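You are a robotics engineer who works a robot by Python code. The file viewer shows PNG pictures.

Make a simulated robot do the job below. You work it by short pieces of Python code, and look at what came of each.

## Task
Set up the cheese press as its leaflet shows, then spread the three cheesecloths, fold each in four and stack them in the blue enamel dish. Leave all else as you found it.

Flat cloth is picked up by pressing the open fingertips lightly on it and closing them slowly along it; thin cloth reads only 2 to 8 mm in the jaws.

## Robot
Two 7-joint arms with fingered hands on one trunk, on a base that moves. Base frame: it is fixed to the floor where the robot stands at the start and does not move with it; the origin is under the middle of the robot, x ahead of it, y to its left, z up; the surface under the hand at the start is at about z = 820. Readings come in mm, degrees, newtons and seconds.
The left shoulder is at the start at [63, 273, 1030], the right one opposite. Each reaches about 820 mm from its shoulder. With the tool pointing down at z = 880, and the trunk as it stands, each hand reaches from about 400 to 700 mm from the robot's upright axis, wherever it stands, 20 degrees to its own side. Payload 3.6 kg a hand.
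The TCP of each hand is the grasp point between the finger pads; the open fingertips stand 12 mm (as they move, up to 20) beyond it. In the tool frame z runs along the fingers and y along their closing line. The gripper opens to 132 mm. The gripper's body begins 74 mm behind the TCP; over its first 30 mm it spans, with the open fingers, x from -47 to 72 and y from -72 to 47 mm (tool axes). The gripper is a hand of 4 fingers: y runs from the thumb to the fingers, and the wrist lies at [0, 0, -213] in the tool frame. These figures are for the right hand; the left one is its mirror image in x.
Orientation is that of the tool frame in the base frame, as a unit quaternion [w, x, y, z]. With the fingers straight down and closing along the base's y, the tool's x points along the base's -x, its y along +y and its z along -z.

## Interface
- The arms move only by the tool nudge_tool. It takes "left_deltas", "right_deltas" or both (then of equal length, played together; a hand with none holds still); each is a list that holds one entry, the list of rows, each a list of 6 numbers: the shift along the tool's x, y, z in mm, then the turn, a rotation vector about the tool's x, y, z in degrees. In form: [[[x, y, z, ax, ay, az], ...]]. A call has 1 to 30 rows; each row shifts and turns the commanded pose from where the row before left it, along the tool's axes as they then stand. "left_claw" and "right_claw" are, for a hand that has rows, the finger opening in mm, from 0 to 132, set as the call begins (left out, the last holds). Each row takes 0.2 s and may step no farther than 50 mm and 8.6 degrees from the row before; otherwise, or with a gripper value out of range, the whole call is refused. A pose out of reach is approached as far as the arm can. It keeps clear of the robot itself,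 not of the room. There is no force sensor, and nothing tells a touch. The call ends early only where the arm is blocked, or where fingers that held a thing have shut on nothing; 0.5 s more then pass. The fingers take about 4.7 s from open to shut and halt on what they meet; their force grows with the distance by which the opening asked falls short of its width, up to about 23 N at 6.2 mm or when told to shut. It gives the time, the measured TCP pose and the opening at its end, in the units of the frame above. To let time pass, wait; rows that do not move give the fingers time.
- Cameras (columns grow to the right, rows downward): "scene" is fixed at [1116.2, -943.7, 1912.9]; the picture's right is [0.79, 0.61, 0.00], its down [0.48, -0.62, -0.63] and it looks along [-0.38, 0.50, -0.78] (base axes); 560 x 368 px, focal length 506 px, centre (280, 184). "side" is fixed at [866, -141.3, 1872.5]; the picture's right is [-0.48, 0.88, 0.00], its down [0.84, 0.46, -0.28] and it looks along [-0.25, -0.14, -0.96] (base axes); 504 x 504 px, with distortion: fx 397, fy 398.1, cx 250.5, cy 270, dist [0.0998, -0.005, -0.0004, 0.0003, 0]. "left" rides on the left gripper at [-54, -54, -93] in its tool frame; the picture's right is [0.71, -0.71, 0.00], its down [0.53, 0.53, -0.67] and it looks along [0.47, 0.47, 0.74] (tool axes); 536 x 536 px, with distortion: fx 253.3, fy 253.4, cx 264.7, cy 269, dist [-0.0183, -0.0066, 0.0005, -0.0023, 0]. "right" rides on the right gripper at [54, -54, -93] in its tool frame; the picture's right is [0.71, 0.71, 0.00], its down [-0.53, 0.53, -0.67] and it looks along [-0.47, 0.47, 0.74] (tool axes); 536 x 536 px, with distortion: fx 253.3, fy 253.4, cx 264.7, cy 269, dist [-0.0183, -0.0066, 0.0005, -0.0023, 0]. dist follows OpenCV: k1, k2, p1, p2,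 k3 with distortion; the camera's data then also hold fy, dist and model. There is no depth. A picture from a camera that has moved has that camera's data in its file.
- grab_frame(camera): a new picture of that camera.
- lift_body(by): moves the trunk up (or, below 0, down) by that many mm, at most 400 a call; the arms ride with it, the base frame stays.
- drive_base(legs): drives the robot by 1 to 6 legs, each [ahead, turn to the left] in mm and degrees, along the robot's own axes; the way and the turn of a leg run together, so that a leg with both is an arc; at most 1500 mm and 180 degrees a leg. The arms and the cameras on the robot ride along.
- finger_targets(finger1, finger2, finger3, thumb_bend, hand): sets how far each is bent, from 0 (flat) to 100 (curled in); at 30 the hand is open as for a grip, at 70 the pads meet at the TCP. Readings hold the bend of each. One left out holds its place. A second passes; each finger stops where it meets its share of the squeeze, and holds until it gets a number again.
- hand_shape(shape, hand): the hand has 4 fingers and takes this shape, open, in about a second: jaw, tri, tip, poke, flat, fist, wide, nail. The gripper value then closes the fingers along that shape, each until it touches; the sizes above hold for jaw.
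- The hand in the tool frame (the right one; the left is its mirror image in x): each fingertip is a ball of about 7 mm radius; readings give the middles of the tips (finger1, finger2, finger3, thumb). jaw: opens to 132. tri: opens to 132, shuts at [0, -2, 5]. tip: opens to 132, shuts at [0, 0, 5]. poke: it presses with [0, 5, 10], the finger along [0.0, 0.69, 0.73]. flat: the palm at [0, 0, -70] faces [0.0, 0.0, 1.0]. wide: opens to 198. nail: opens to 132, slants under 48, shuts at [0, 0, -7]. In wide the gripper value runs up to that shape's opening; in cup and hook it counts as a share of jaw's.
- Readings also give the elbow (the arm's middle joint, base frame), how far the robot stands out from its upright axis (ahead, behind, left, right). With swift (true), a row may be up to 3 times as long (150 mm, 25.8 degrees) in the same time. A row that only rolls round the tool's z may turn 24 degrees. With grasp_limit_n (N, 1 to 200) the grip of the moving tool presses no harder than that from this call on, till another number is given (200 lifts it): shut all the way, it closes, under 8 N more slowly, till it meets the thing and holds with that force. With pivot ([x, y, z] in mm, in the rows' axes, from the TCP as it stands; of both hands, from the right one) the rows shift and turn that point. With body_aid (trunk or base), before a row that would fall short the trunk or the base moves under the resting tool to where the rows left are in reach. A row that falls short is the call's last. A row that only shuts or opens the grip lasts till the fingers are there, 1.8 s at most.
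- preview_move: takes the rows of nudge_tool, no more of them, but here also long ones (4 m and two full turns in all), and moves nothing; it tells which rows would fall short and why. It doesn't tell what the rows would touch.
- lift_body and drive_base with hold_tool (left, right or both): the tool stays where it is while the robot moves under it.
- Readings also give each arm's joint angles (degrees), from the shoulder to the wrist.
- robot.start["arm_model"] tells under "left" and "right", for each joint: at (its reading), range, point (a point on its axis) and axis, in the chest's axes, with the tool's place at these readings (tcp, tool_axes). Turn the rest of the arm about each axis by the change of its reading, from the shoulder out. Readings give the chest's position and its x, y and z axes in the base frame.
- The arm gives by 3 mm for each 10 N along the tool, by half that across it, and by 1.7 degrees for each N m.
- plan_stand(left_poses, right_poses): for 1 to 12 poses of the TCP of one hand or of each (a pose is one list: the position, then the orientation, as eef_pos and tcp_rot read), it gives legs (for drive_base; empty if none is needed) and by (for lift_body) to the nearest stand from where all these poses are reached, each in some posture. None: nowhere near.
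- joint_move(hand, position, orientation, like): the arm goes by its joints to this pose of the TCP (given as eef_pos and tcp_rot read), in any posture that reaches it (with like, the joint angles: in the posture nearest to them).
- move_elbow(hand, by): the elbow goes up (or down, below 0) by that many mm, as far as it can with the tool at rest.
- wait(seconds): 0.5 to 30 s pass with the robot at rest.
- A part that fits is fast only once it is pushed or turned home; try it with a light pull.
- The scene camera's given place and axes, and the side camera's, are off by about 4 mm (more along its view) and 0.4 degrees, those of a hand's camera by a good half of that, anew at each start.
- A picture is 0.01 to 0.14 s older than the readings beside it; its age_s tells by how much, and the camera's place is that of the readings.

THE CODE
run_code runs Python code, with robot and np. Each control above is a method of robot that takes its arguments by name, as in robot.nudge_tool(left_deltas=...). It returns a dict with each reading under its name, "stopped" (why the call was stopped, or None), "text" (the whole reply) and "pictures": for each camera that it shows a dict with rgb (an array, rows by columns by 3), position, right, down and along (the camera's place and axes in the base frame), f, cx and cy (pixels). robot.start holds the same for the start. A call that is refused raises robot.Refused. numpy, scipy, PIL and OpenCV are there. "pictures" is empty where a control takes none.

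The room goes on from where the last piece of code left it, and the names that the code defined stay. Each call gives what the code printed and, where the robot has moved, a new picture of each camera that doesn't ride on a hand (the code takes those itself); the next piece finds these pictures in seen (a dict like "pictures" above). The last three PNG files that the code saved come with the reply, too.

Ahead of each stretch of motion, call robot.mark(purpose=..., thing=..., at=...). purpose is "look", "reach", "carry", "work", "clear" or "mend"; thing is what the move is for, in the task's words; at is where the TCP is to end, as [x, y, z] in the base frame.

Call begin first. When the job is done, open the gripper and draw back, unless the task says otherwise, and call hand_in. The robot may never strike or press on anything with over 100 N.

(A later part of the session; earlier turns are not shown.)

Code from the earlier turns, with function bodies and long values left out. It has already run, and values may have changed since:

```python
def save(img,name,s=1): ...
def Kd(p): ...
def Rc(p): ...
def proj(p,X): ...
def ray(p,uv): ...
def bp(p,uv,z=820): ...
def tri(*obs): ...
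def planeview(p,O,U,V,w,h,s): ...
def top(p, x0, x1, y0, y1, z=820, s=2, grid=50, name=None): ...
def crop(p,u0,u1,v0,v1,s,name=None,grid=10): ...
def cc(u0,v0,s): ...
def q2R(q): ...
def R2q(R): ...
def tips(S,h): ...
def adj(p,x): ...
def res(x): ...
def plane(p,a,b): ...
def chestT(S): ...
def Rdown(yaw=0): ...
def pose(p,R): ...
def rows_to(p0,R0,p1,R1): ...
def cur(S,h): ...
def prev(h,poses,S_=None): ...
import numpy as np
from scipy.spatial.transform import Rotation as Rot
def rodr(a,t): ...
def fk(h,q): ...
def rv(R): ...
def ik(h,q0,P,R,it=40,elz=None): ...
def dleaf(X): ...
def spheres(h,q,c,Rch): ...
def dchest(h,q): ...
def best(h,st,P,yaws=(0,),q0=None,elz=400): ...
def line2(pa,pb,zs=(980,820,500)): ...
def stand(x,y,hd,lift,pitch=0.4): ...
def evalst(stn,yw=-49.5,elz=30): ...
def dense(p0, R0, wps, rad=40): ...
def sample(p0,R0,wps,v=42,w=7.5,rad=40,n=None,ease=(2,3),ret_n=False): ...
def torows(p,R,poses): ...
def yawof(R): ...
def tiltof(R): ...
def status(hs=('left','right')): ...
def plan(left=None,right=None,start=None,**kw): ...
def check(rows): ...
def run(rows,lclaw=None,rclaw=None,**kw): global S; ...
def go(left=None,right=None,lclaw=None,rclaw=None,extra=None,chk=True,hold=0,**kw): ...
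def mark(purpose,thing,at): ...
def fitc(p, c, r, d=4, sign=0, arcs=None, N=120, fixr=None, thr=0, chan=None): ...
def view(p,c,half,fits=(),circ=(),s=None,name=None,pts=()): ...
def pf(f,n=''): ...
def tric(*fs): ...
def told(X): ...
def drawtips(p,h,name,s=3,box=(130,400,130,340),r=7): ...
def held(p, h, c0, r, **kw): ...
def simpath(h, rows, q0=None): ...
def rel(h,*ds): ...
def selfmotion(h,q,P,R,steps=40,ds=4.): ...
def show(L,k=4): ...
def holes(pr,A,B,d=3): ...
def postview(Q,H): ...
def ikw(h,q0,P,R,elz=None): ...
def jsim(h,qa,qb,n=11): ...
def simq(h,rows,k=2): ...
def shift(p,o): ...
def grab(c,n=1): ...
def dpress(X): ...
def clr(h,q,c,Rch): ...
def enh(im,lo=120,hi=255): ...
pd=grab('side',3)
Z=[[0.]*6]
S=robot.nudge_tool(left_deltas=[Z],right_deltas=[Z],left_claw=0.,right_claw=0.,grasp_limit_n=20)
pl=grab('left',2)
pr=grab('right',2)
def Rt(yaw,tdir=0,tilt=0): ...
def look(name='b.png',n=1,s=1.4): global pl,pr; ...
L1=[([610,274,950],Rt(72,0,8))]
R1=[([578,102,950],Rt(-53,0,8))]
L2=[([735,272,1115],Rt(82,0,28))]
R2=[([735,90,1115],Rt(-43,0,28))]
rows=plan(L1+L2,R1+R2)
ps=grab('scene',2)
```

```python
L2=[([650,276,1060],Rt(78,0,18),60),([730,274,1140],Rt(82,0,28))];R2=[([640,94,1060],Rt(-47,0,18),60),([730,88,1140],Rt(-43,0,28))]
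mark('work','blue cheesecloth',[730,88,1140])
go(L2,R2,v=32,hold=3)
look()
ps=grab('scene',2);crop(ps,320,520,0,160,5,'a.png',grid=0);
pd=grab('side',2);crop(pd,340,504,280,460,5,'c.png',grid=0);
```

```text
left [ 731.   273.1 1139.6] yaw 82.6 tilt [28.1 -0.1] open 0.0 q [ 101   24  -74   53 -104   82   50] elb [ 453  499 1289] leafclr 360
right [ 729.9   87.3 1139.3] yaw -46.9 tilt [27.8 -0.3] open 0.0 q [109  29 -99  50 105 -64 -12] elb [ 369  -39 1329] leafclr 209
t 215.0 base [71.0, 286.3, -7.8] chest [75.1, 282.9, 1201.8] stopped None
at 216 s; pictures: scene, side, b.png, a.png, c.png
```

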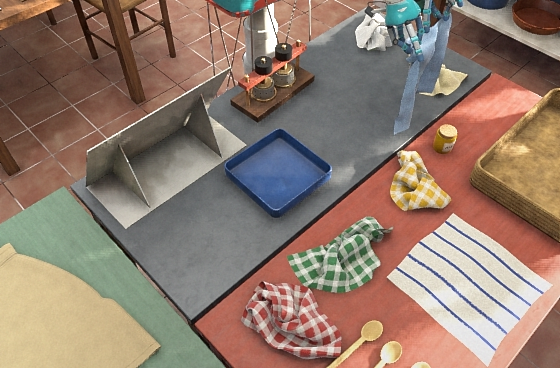

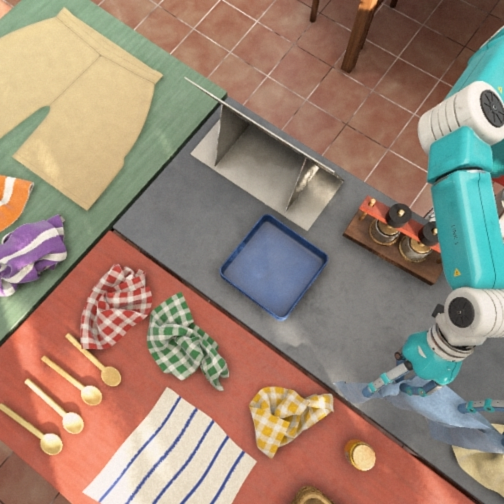

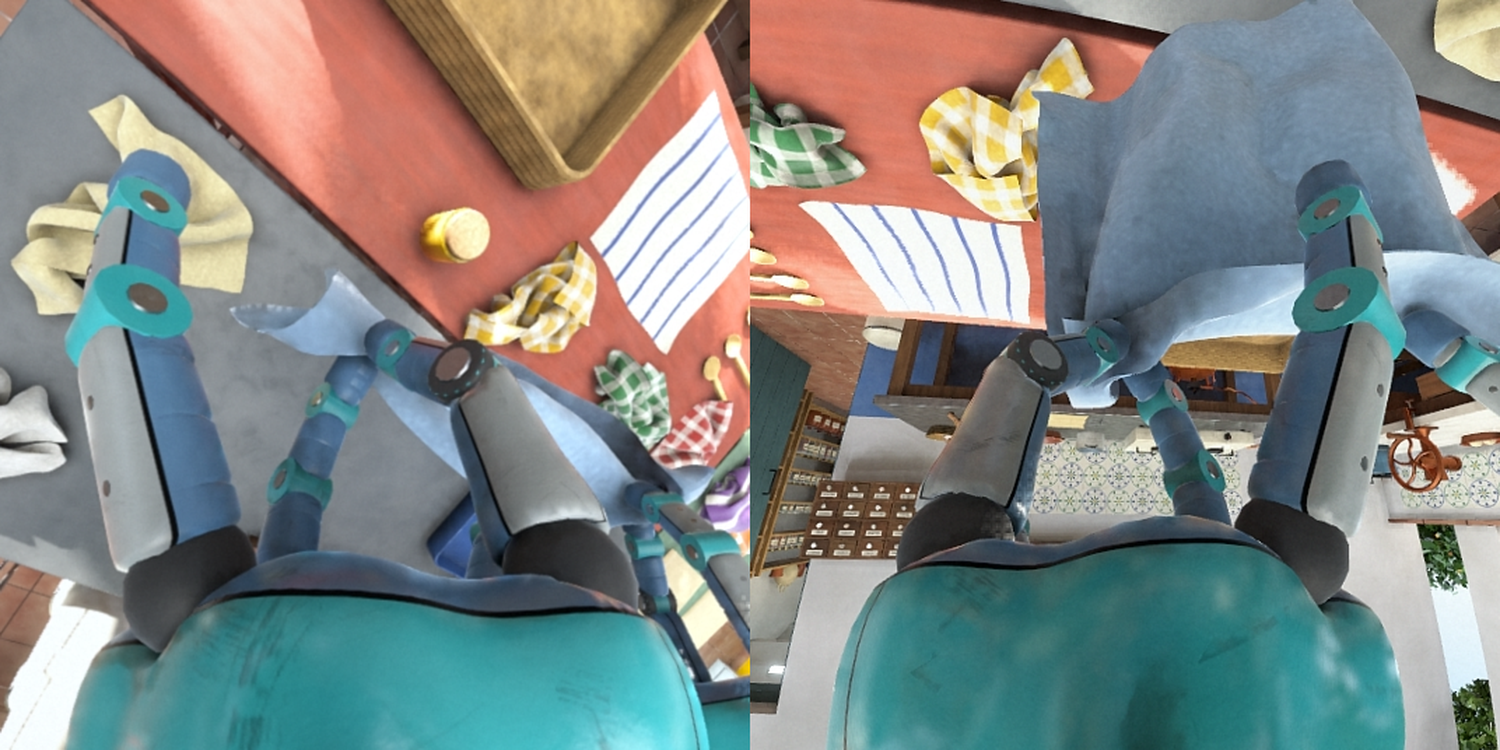

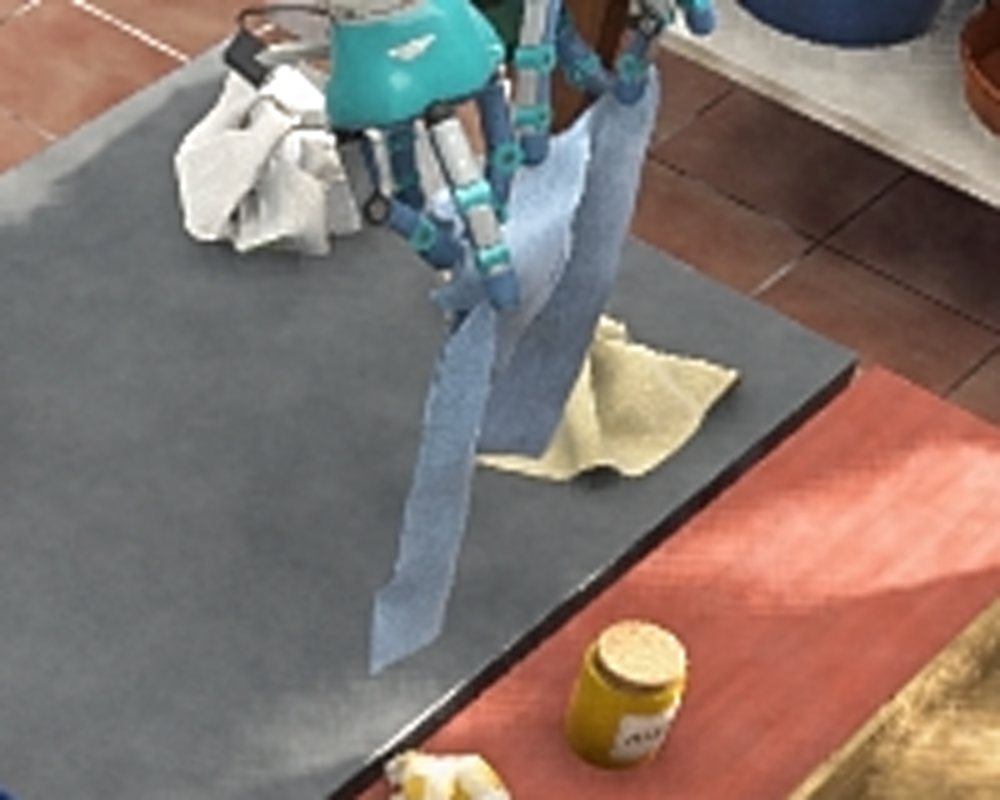

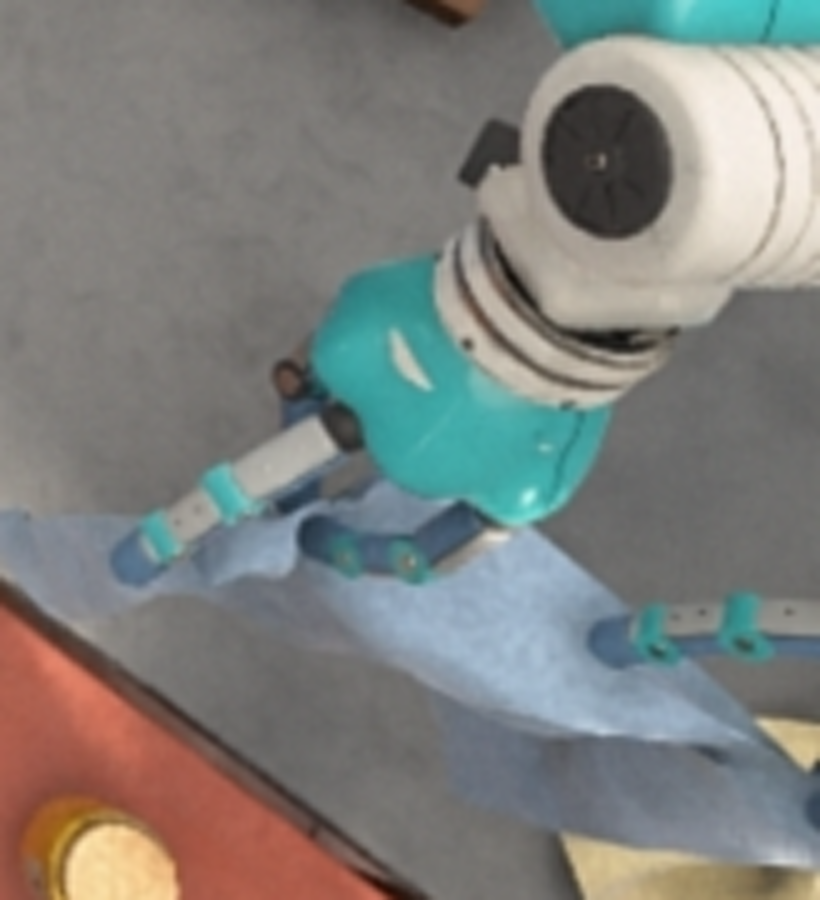

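```python
print(tri((ps,(394.0,134.0)),(pr,(201.6,65.2))))
print(tri((ps,(429.2,90.2)),(pl,(240.3,193.2))))
crop(pr,180,536,100,330,3.6,'a.png',grid=20);crop(pl,140,536,170,420,3.2,'b.png',grid=20);
```

```text
(array([775.41321954,  22.15666134, 916.30852704]), [array([ 1.1, -0.2]), array([-2. , -2.9])])
(array([764.33397381, 253.92514049, 907.60062183]), [array([1.1, 0.3]), array([-0.6,  2.4])])
at 216 s; pictures: a.png, b.png
```

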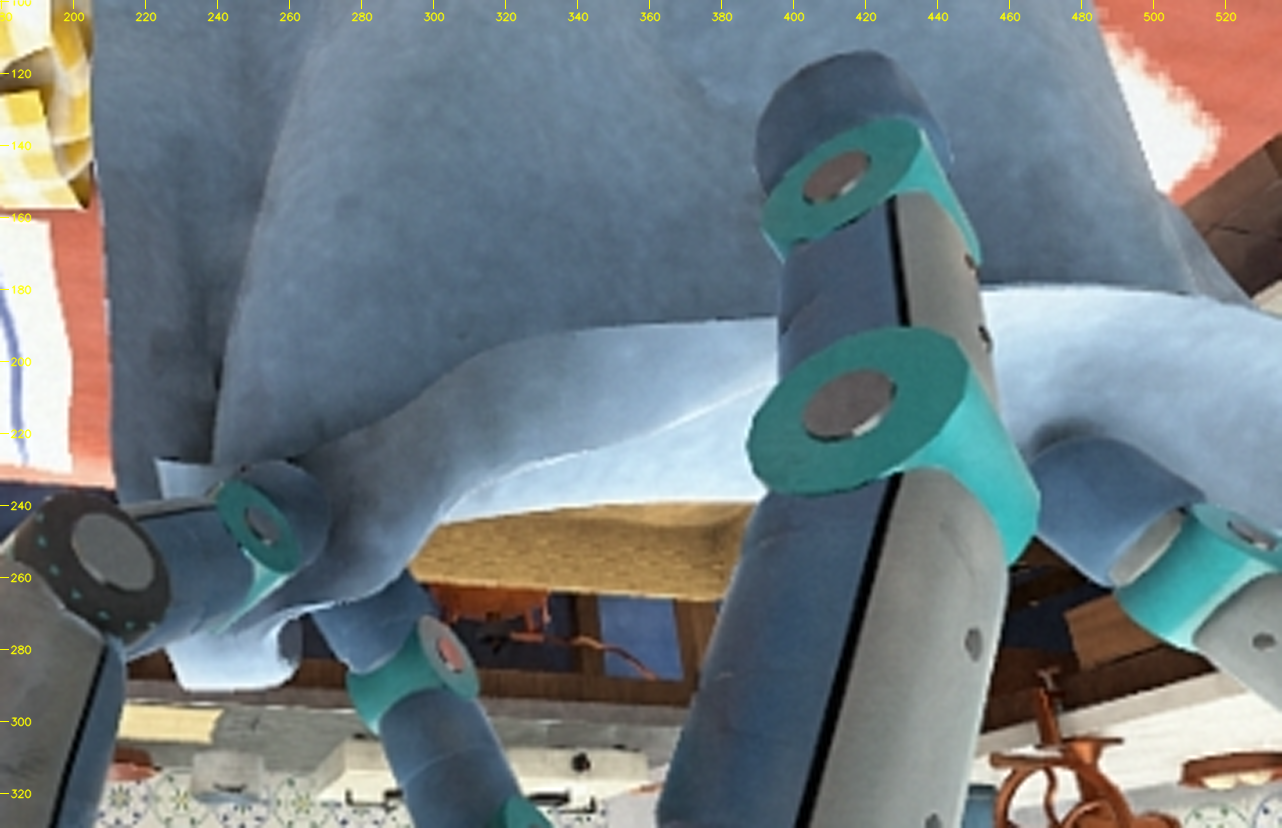

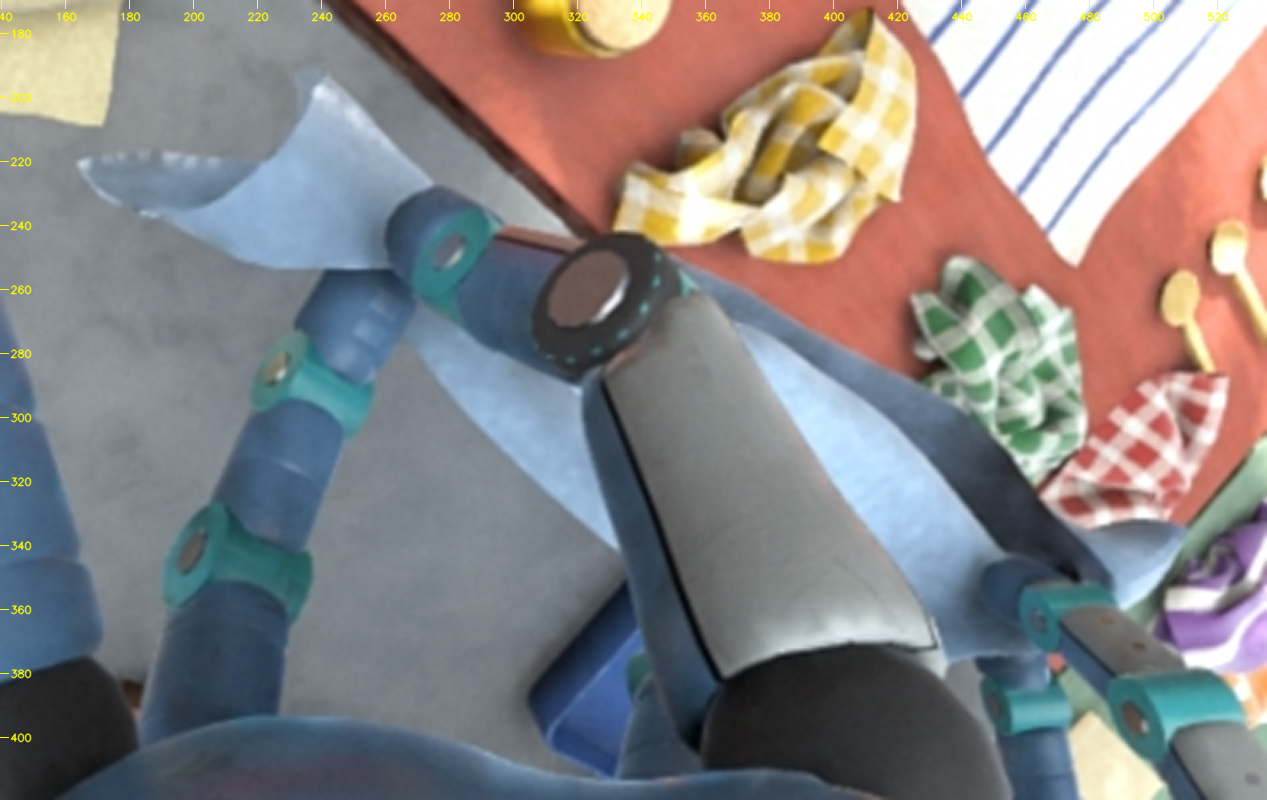

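```python
ps=grab('scene',3);pd=grab('side',3)
crop(pd,310,504,340,480,6,'c.png',grid=10);crop(ps,370,480,0,150,6,'a.png',grid=10);
for X in ([775,22,916],[764,254,908]): print(proj(pd,np.array(X,float)),proj(ps,np.array(X,float)))
```

```text
[330.80666753 383.95751921] [394.87230222 133.84814505]
[429.63978316 434.32781969] [430.22365974  90.29091279]
at 217 s; pictures: c.png, a.png
```

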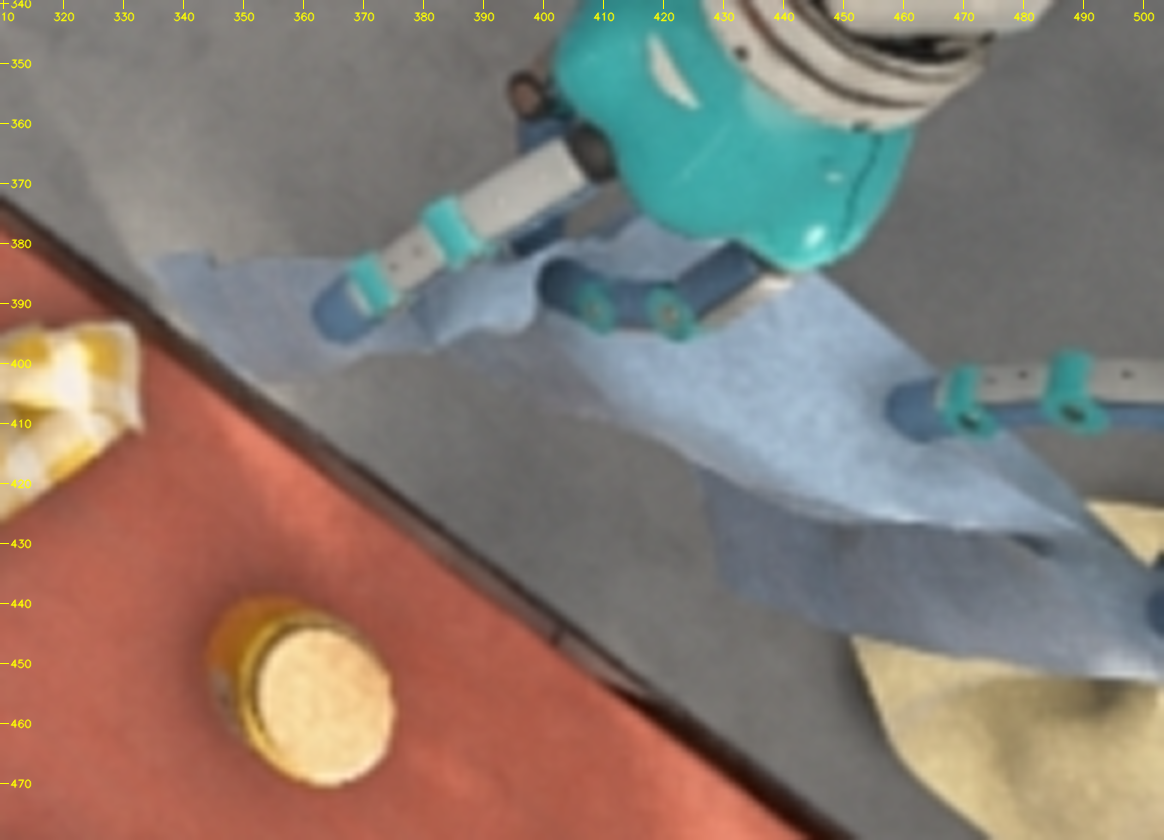

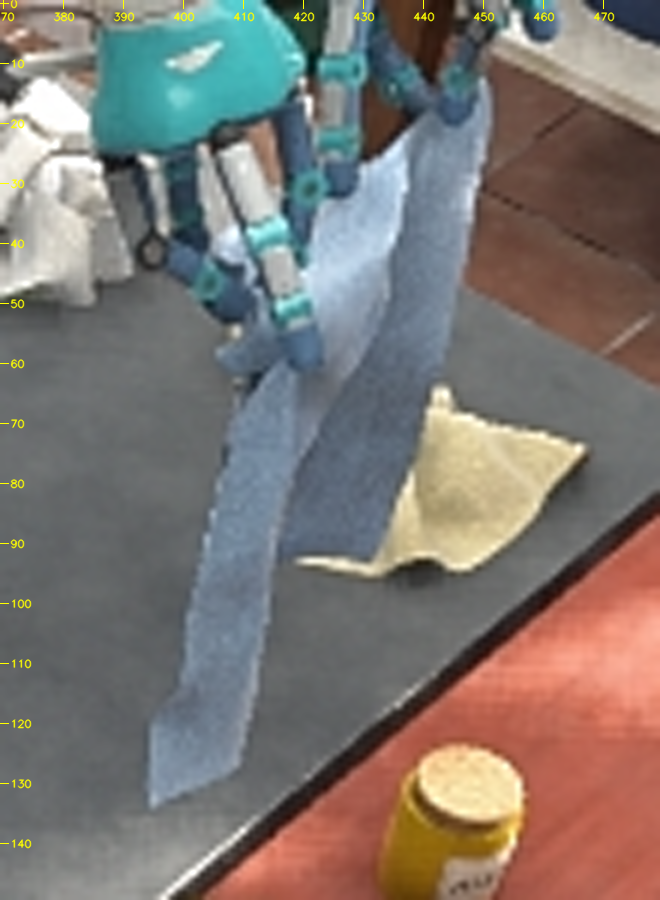

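```python
L3=[([706,284,1058],Rt(82,0,22),40),([512,288,858],Rt(84,0,3),30),([476,288,839],Rt(84,0,0))]
R3=[([716,96,1058],Rt(-45,0,22),40),([528,100,858],Rt(-45,225,4),30),([492,100,838],Rt(-45,225,8))]
rows=plan(L3,R3,v=20);print(len(rows['left']),check(rows))
print(simq('right',rows['right'],4))
```

```text
23 (True, 'every row is in reach')
[ 729   88 1132] [109  29 -99  50 105 -64 -11] [ 371  -39 1325] 206 0
[ 712   95 1063] [ 104   28 -101   54  104  -61   -7] [ 378  -42 1298] 182 0
[ 665   97 1004] [ 101   30 -103   64  104  -61   -1] [ 378  -57 1286] 163 0
[613  98 948] [  99   31 -106   72  104  -60    5] [ 378  -69 1271] 134 0
[561  99 893] [  95   30 -108   78  104  -60    9] [ 380  -73 1248] 83 0
[506 100 846] [  92   28 -112   83  103  -59   14] [ 382  -70 1227] 38 0
[492 100 838] [  92   28 -112   85  102  -59   16] [ 382  -68 1225] 26 0
None
at 217 s; pictures: scene, side
```

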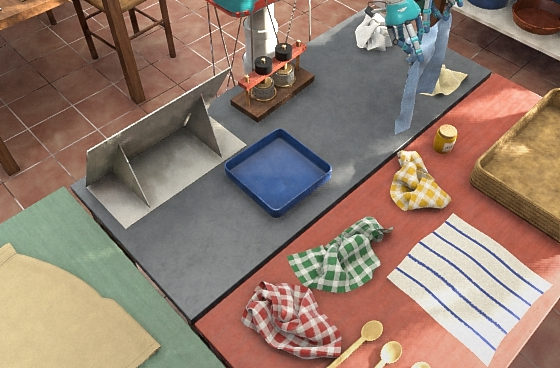

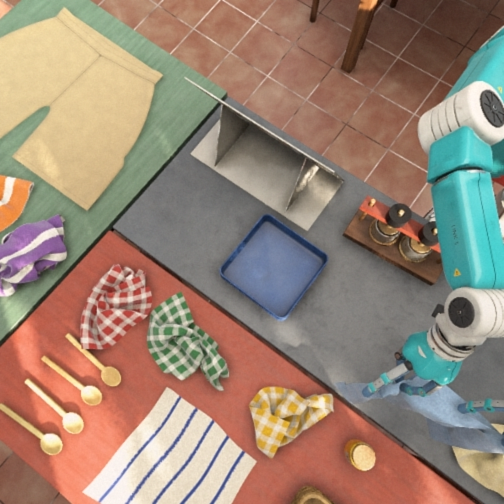

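```python
mark('work','blue cheesecloth',[492,100,838])
go(L3,R3,v=20)
look()
ps=grab('scene',3);pd=grab('side',3)
save(np.hstack([top(ps,380,800,-40,380,s=1.8),top(pd,380,800,-40,380,s=1.8)]),'a.png')
```

```text
left [475.1 287.4 839.9] yaw 84.2 tilt [-0.1 -0.2] open 0.0 q [  71   27  -83   95 -107   77   84] elb [ 449  569 1124] leafclr 103
right [492.4  99.7 837.9] yaw -44.8 tilt [-5.5 -5.7] open 0.0 q [  92   28 -113   85  102  -58   16] elb [ 382  -67 1229] leafclr 25
t 222.3 base [71.0, 286.3, -7.8] chest [74.7, 283.1, 1202.8] stopped None
at 222 s; pictures: scene, side, b.png, a.png
```

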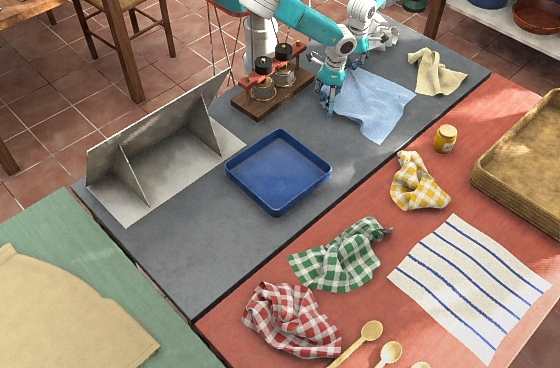

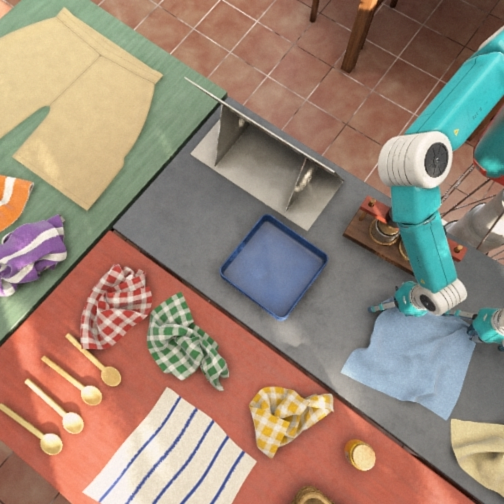

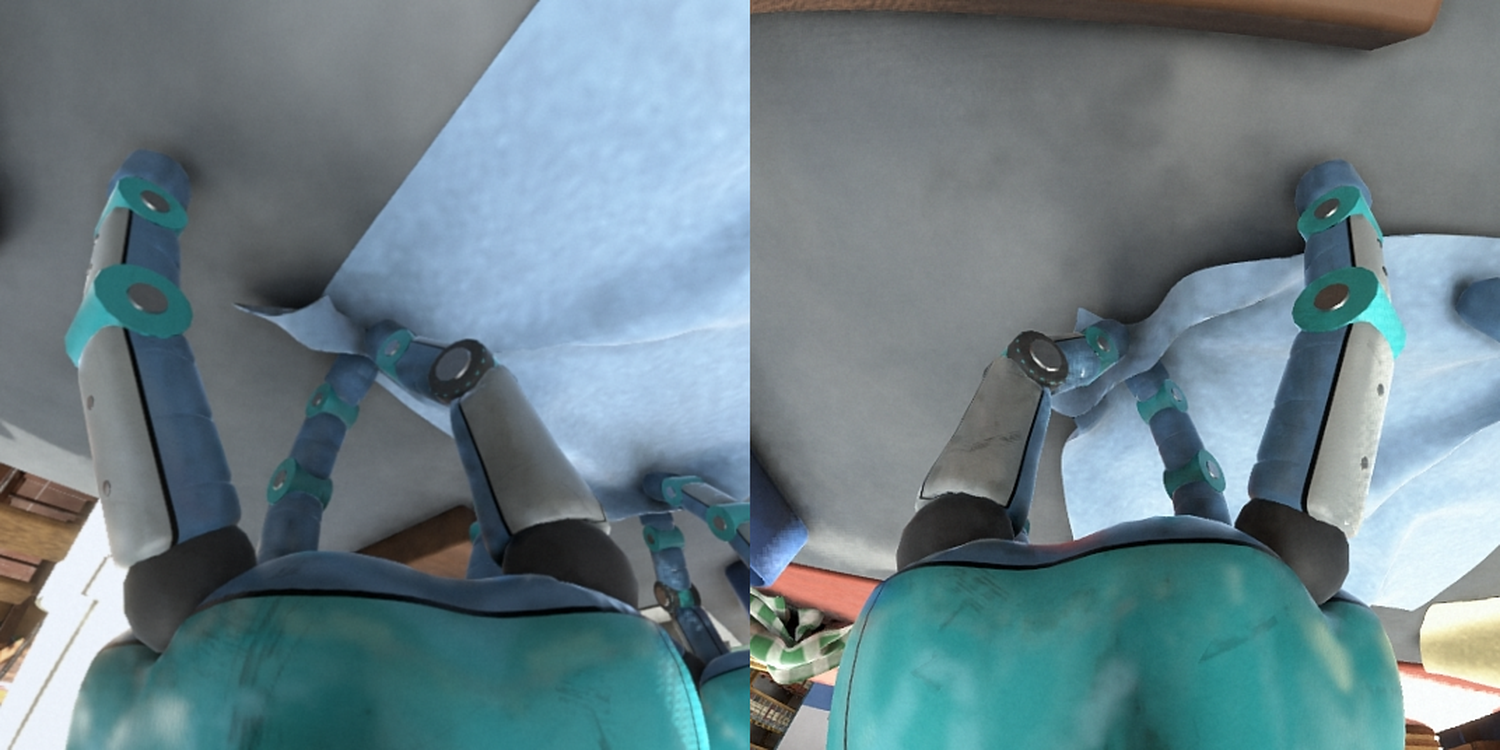

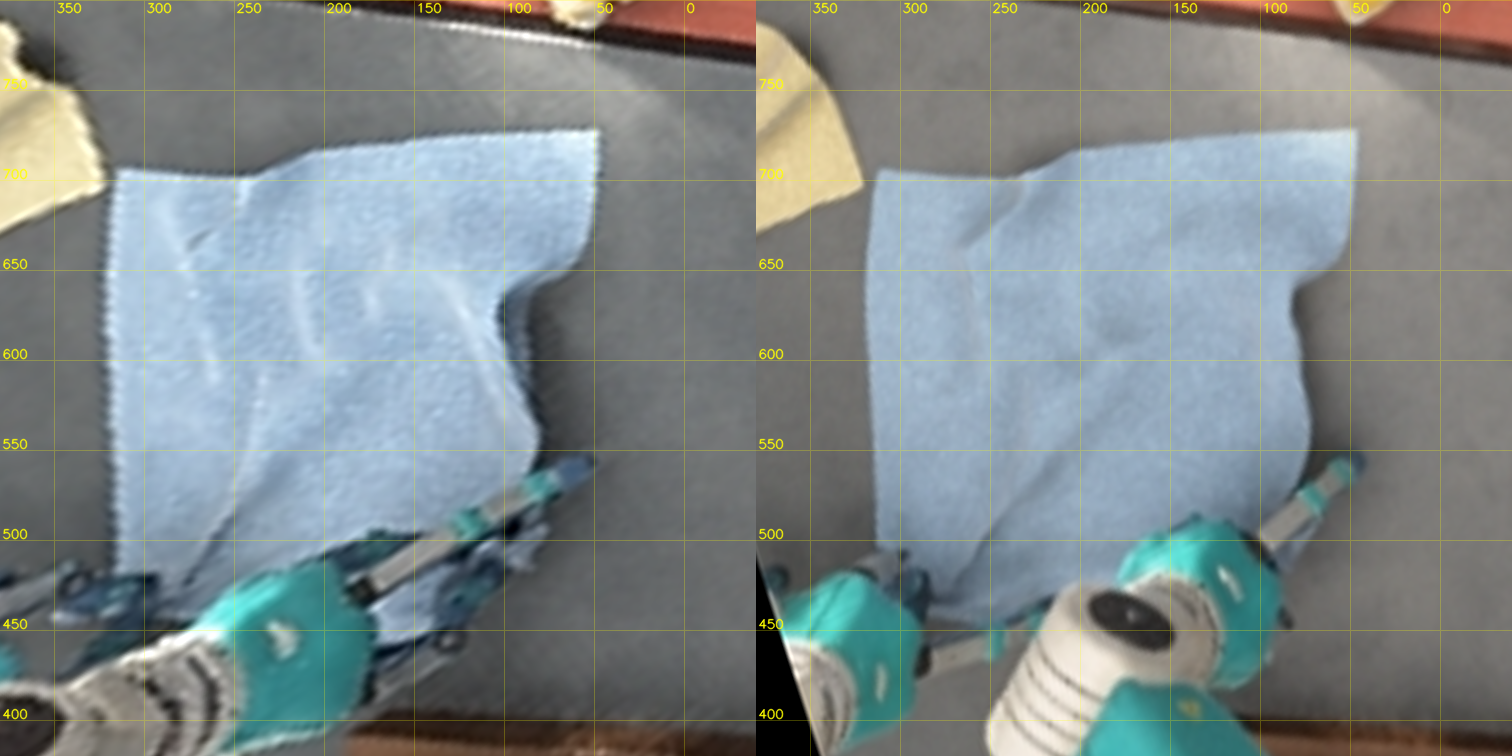

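```python
L4=[([463,289,839],Rt(84,0,0))];R4=[([486,88,838],Rt(-50,220,11))]
rows=plan(L4,R4,n=3);simq('right',rows['right'],1)
mark('work','blue cheesecloth',[486,88,838])
go(L4,R4,n=3)
mark('clear','blue cheesecloth',[486,88,838])
S=robot.nudge_tool(left_deltas=[Z],right_deltas=[Z],left_claw=44.,right_claw=44.);status()
look()
ps=grab('scene',3);pd=grab('side',3)
save(np.hstack([top(ps,380,800,-40,380,s=1.8),top(pd,380,800,-40,380,s=1.8)]),'a.png')
```

```text
[490  96 838] [  92   28 -113   84  103  -59   17] [ 382  -67 1226] 26 0
[487  91 838] [  92   28 -113   84  104  -60   18] [ 382  -68 1226] 25 0
[486  88 838] [  92   28 -114   83  105  -61   18] [ 381  -69 1226] 25 0
left [462.6 288.6 838.7] yaw 84.2 tilt [-0.1  0.2] open 0.0 q [  70   27  -84   97 -108   78   87] elb [ 448  568 1123] leafclr 95
right [486.   88.7 838.1] yaw -49.9 tilt [-8.8 -6.9] open 0.0 q [  92   28 -114   84  106  -60   18] elb [ 381  -68 1229] leafclr 25
t 223.2 base [71.0, 286.3, -7.8] chest [74.6, 283.0, 1203.1] stopped None
left [462.8 289.4 838.6] yaw 84.2 tilt [-0.1  0.3] open 43.4 q [  70   27  -84   97 -108   78   87] elb [ 448  569 1123] leafclr 96
right [486.   88.  838.1] yaw -49.8 tilt [-8.7 -6.9] open 43.7 q [  92   28 -114   84  106  -61   18] elb [ 381  -68 1229] leafclr 25
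t 224.5 base [71.0, 286.3, -7.8] chest [74.8, 283.0, 1203.0] stopped None
at 225 s; pictures: scene, side, b.png, a.png
```

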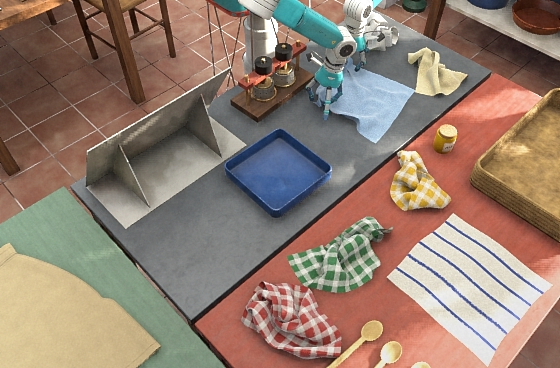

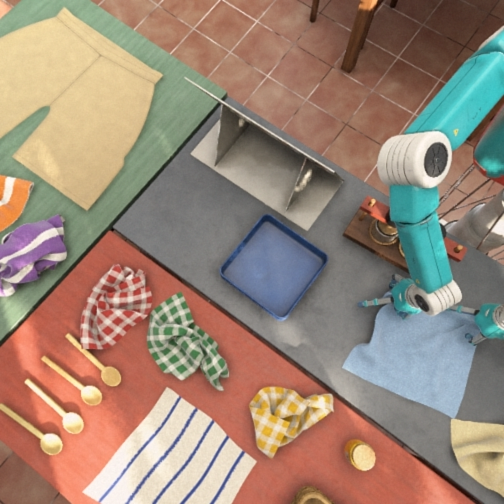

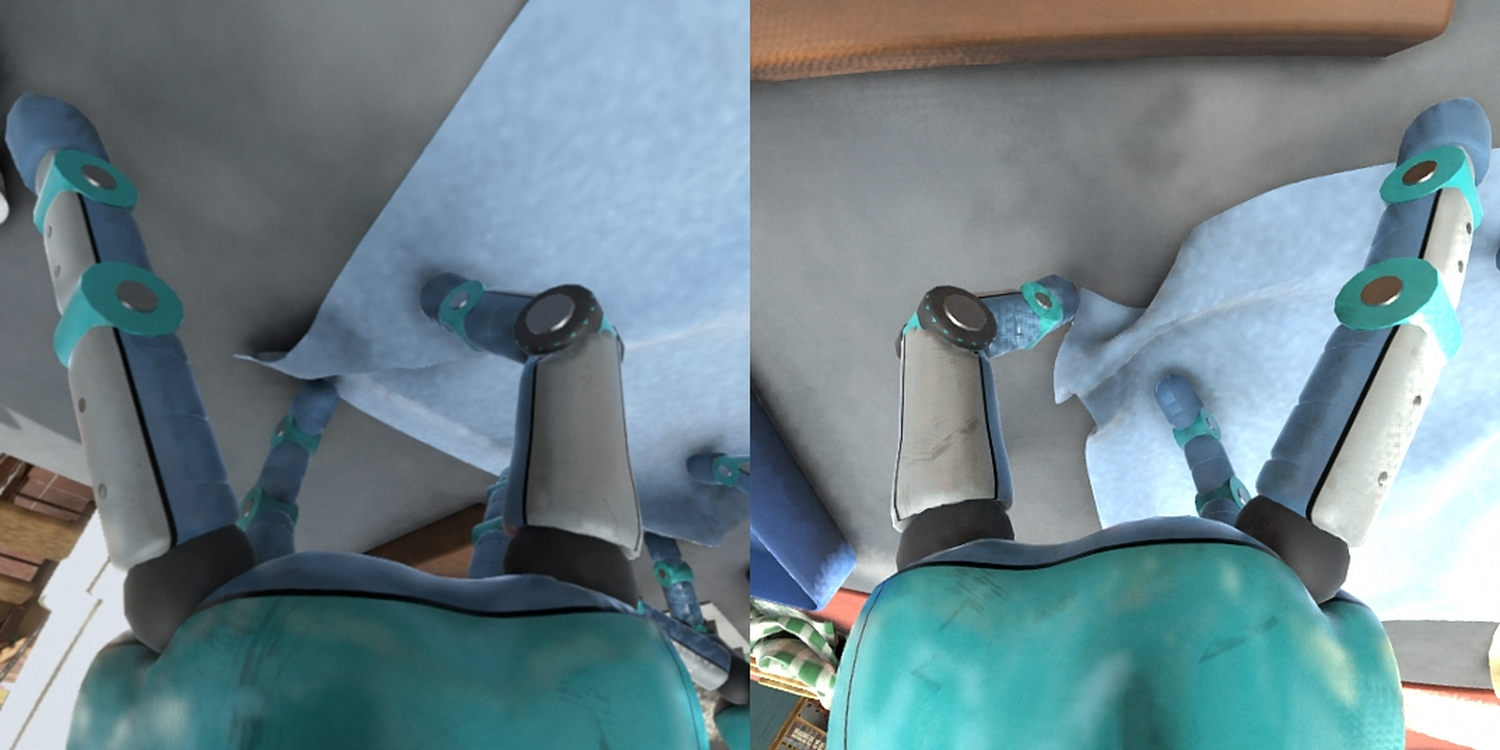

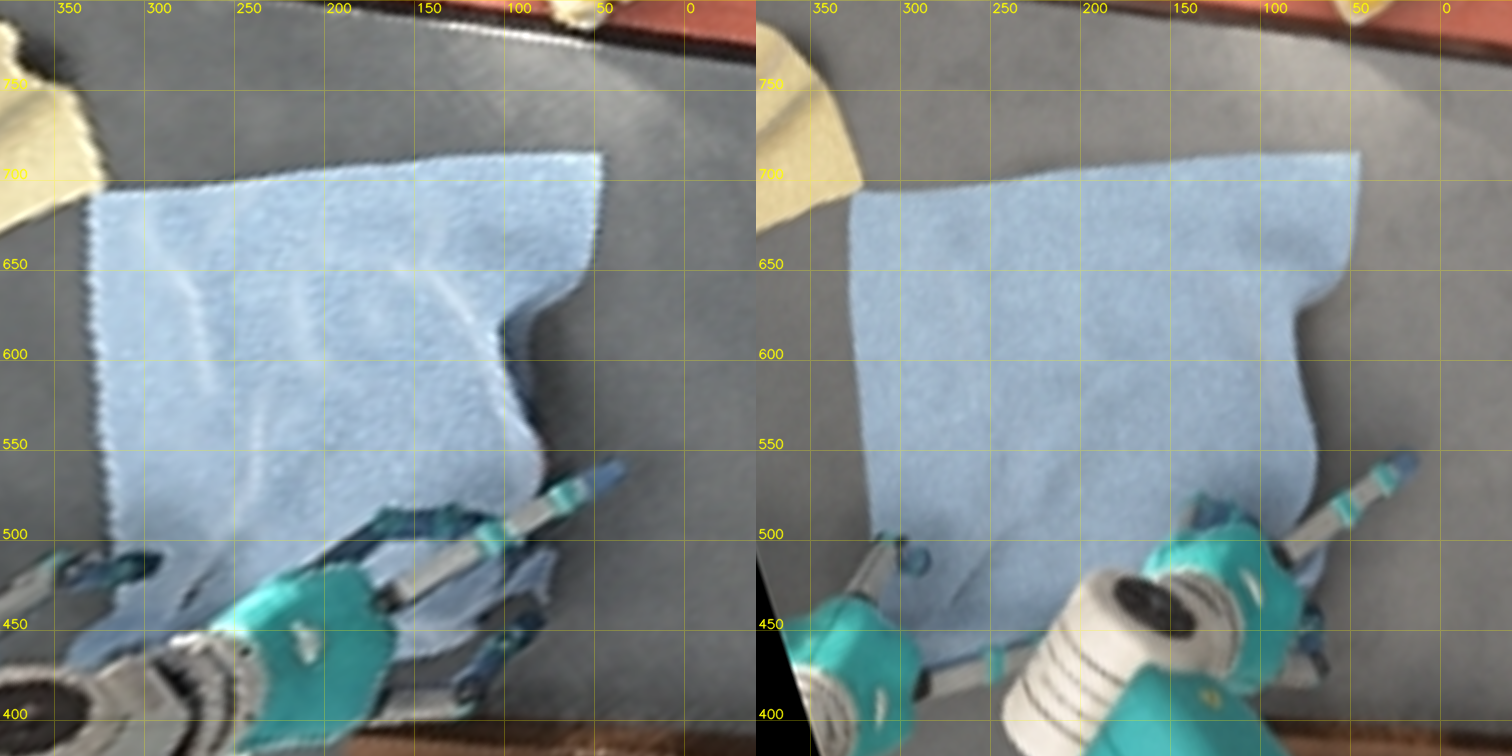

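```python
def pv(left=None,right=None,**kw):
    rows=plan(left,right,**kw);ok,t=check(rows);print(len(next(iter(rows.values()))),t[:900]);return rows
for x in (660,672,684):
  for yaw in (90,-90):
    print(x,yaw);pv(right=[([520,85,900],Rt(-50 if yaw<0 else -20,220,5),20),([x,68,900],Rt(yaw),20),([x,68,832],Rt(yaw))],w=15)
pv(left=[([470,290,900],Rt(84),20),([662,303,900],Rt(92),20),([662,303,832],Rt(92))])
print(robot.start['arm_model']['right'])
```

```text
660 90
14 right hand would fall short: row 13, 14 (row 13: the arm is stretched; short by 18.0 mm and 0.0 degrees; the last pose is in reach with the trunk moved by -50.0 mm; with body_aid the robot looks for a place from which the rows are in reach)
660 -90
9 right hand would fall short: row 8, 9 (row 8: the arm is stretched; short by 18.0 mm and 0.0 degrees; the last pose is in reach with the trunk moved by -50.0 mm; with body_aid the robot looks for a place from which the rows are in reach)
672 90
14 right hand would fall short: row 12, 13, 14 (row 12: the arm is stretched; short by 29.0 mm and 0.0 degrees; the last pose is in reach with the trunk moved by -100.0 mm; with body_aid the robot looks for a place from which the rows are in reach)
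672 -90
9 right hand would fall short: row 7, 8, 9 (row 7: the arm is stretched; short by 22.0 mm and 1.0 degrees; the last pose is in reach with the trunk moved by -100.0 mm; with body_aid the robot looks for a place from which the rows are in reach)
684 90
14 right hand would fall short: row 11, 12, 13, 14 (row 11: the arm is stretched; short by 12.0 mm and 10.0 degrees; the last pose is in reach with the trunk moved by -150.0 mm; with body_aid the robot looks for a place from which the rows are in reach)
684 -90
10 right hand would fall short: row 7, 8, 9, 10 (row 7: the arm is stretched; short by 16.0 mm and 4.0 degrees; the last pose is in reach with the trunk moved by -150.0 mm; with body_aid the robot looks for a place from which the rows are in reach)
10 every row is in reach
{'at': [159.02, 100.45, -114.85, 117.33, 128.32, -107.75, -43.44], 'range': [[-66.0, 170.0], [-23.0, 147.0], [-147.0, 147.0], [2.0, 144.0], [-164.0, 164.0], [-115.0, 115.0], [-172.0, 172.0]], 'point': [[19.0, -214.5, 1.4], [26.2, -271.1, 38.6], [30.1, -356.8, 75.9], [60.0, -548.0, 181.2], [127.4, -503.9, 234.6], [248.0, -368.2, 308.3], [254.5, -368.6, 253.6]], 'axis': [[-0.0002, -0.9553, 0.2956], [0.934, -0.1058, -0.3413], [0.0417, -0.9163, 0.3983], [-0.6984, 0.2583, 0.6674], [0.6156, 0.6925, 0.3761], [0.7195, -0.6886, 0.0904], [0.1186, -0.0064, -0.9929]], 'slides': [False, False, False, False, False, False, False], 'tcp': [273.2, -369.6, 96.9], 'tool_axes': [[-0.9929, 0.0014, -0.1186], [0.0022, 1.0, -0.0062], [0.1186, -0.0064, -0.9929]]}
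at 225 s; pictures: scene, side
```

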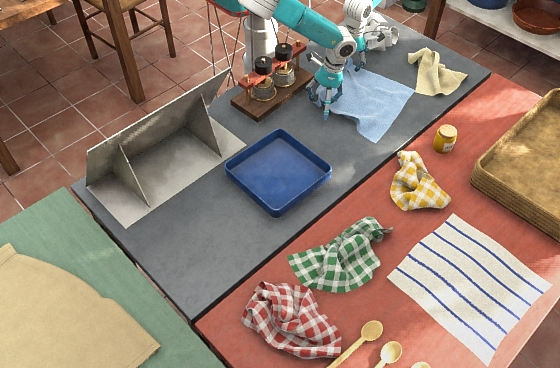

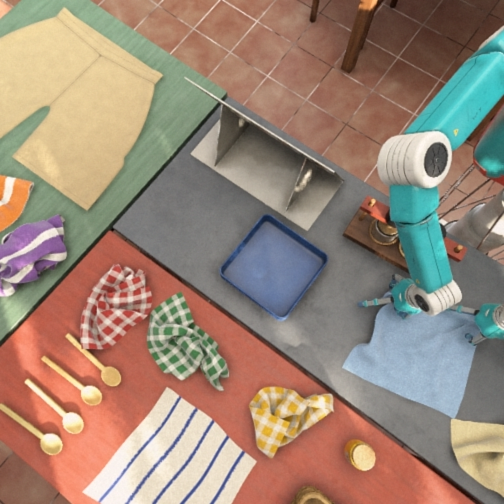

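```python
L5=[([466,291,880],Rt(84),25),([560,298,960],Rt(88),40),([655,303,1020],Rt(92))]
R5=[([492,87,880],Rt(-50,220,8),25),([570,76,960],Rt(15),40),([660,68,1020],Rt(90))]
rows=pv(L5,R5,w=8.2);simq('right',rows['right'],3)
```

```text
21 every row is in reach
[488  88 854] [  94   30 -114   86  106  -60   18] [ 380  -74 1239] 26 0
[511  84 900] [  97   34 -110   88  106  -62    1] [ 373  -90 1266] 49 0
[540  80 929] [  97   36 -106   84  106  -65  -26] [ 369  -98 1271] 93 0
[569  77 956] [  96   37 -101   79  107  -68  -55] [ 367 -103 1272] 129 0
[597  74 978] [ 96  35 -98  70 108 -73 -85] [ 372  -92 1267] 130 0
[625  71 997] [  96   31  -94   58  108  -78 -115] [ 379  -72 1261] 135 0
[ 652   69 1015] [  96   25  -92   44  108  -83 -146] [ 386  -41 1254] 148 0
[ 660   68 1020] [  96   22  -91   38  108  -84 -155] [ 387  -28 1252] 155 0
at 225 s; pictures: scene, side
```

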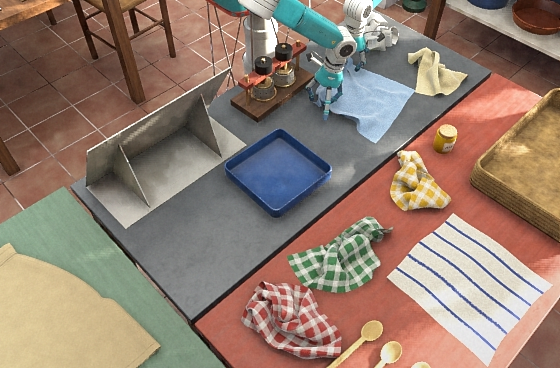

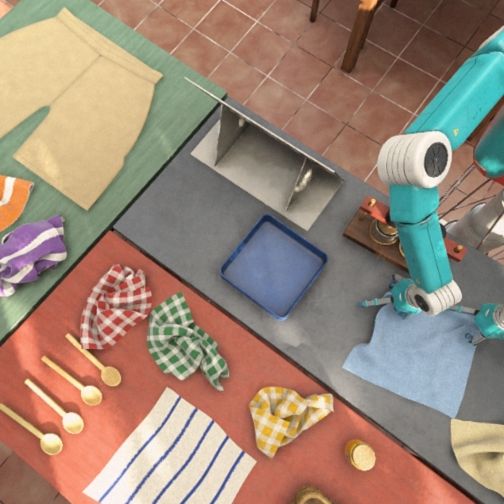

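```python
R5=[([492,87,880],Rt(-52,220,8),25),([570,76,960],Rt(-75),40),([660,68,1020],Rt(-90))]
rows=pv(L5,R5);simq('right',rows['right'],3)
mark('reach','blue cheesecloth',[660,68,1020])
go(L5,R5)
look()
ps=grab('scene',3);pd=grab('side',3)
save(np.hstack([top(ps,380,800,-40,380,s=1.8),top(pl,380,800,-40,380,s=1.8)]),'a.png')
```

```text
10 every row is in reach
[488  88 852] [  93   29 -114   85  106  -60   19] [ 380  -73 1238] 26 0
[533  81 922] [  99   35 -111   84  110  -62   26] [ 370  -91 1279] 77 0
[609  73 986] [ 101   32 -107   65  118  -69   28] [ 374  -71 1289] 158 0
[ 660   68 1020] [ 100   22 -105   38  122  -80   23] [ 386  -20 1268] 172 0
left [ 654.8  302.8 1020.2] yaw 91.8 tilt [ 0.  -0.2] open 43.2 q [ 89  25 -72  54 -90  91  56] elb [ 462  521 1228] leafclr 290
right [ 659.5   67.9 1020. ] yaw -90.0 tilt [ 0.1 -0.1] open 43.7 q [ 100   23 -104   39  121  -80   24] elb [ 385  -23 1270] leafclr 171
t 227.0 base [71.0, 286.3, -7.8] chest [75.1, 283.0, 1203.0] stopped None
at 227 s; pictures: scene, side, b.png, a.png
```

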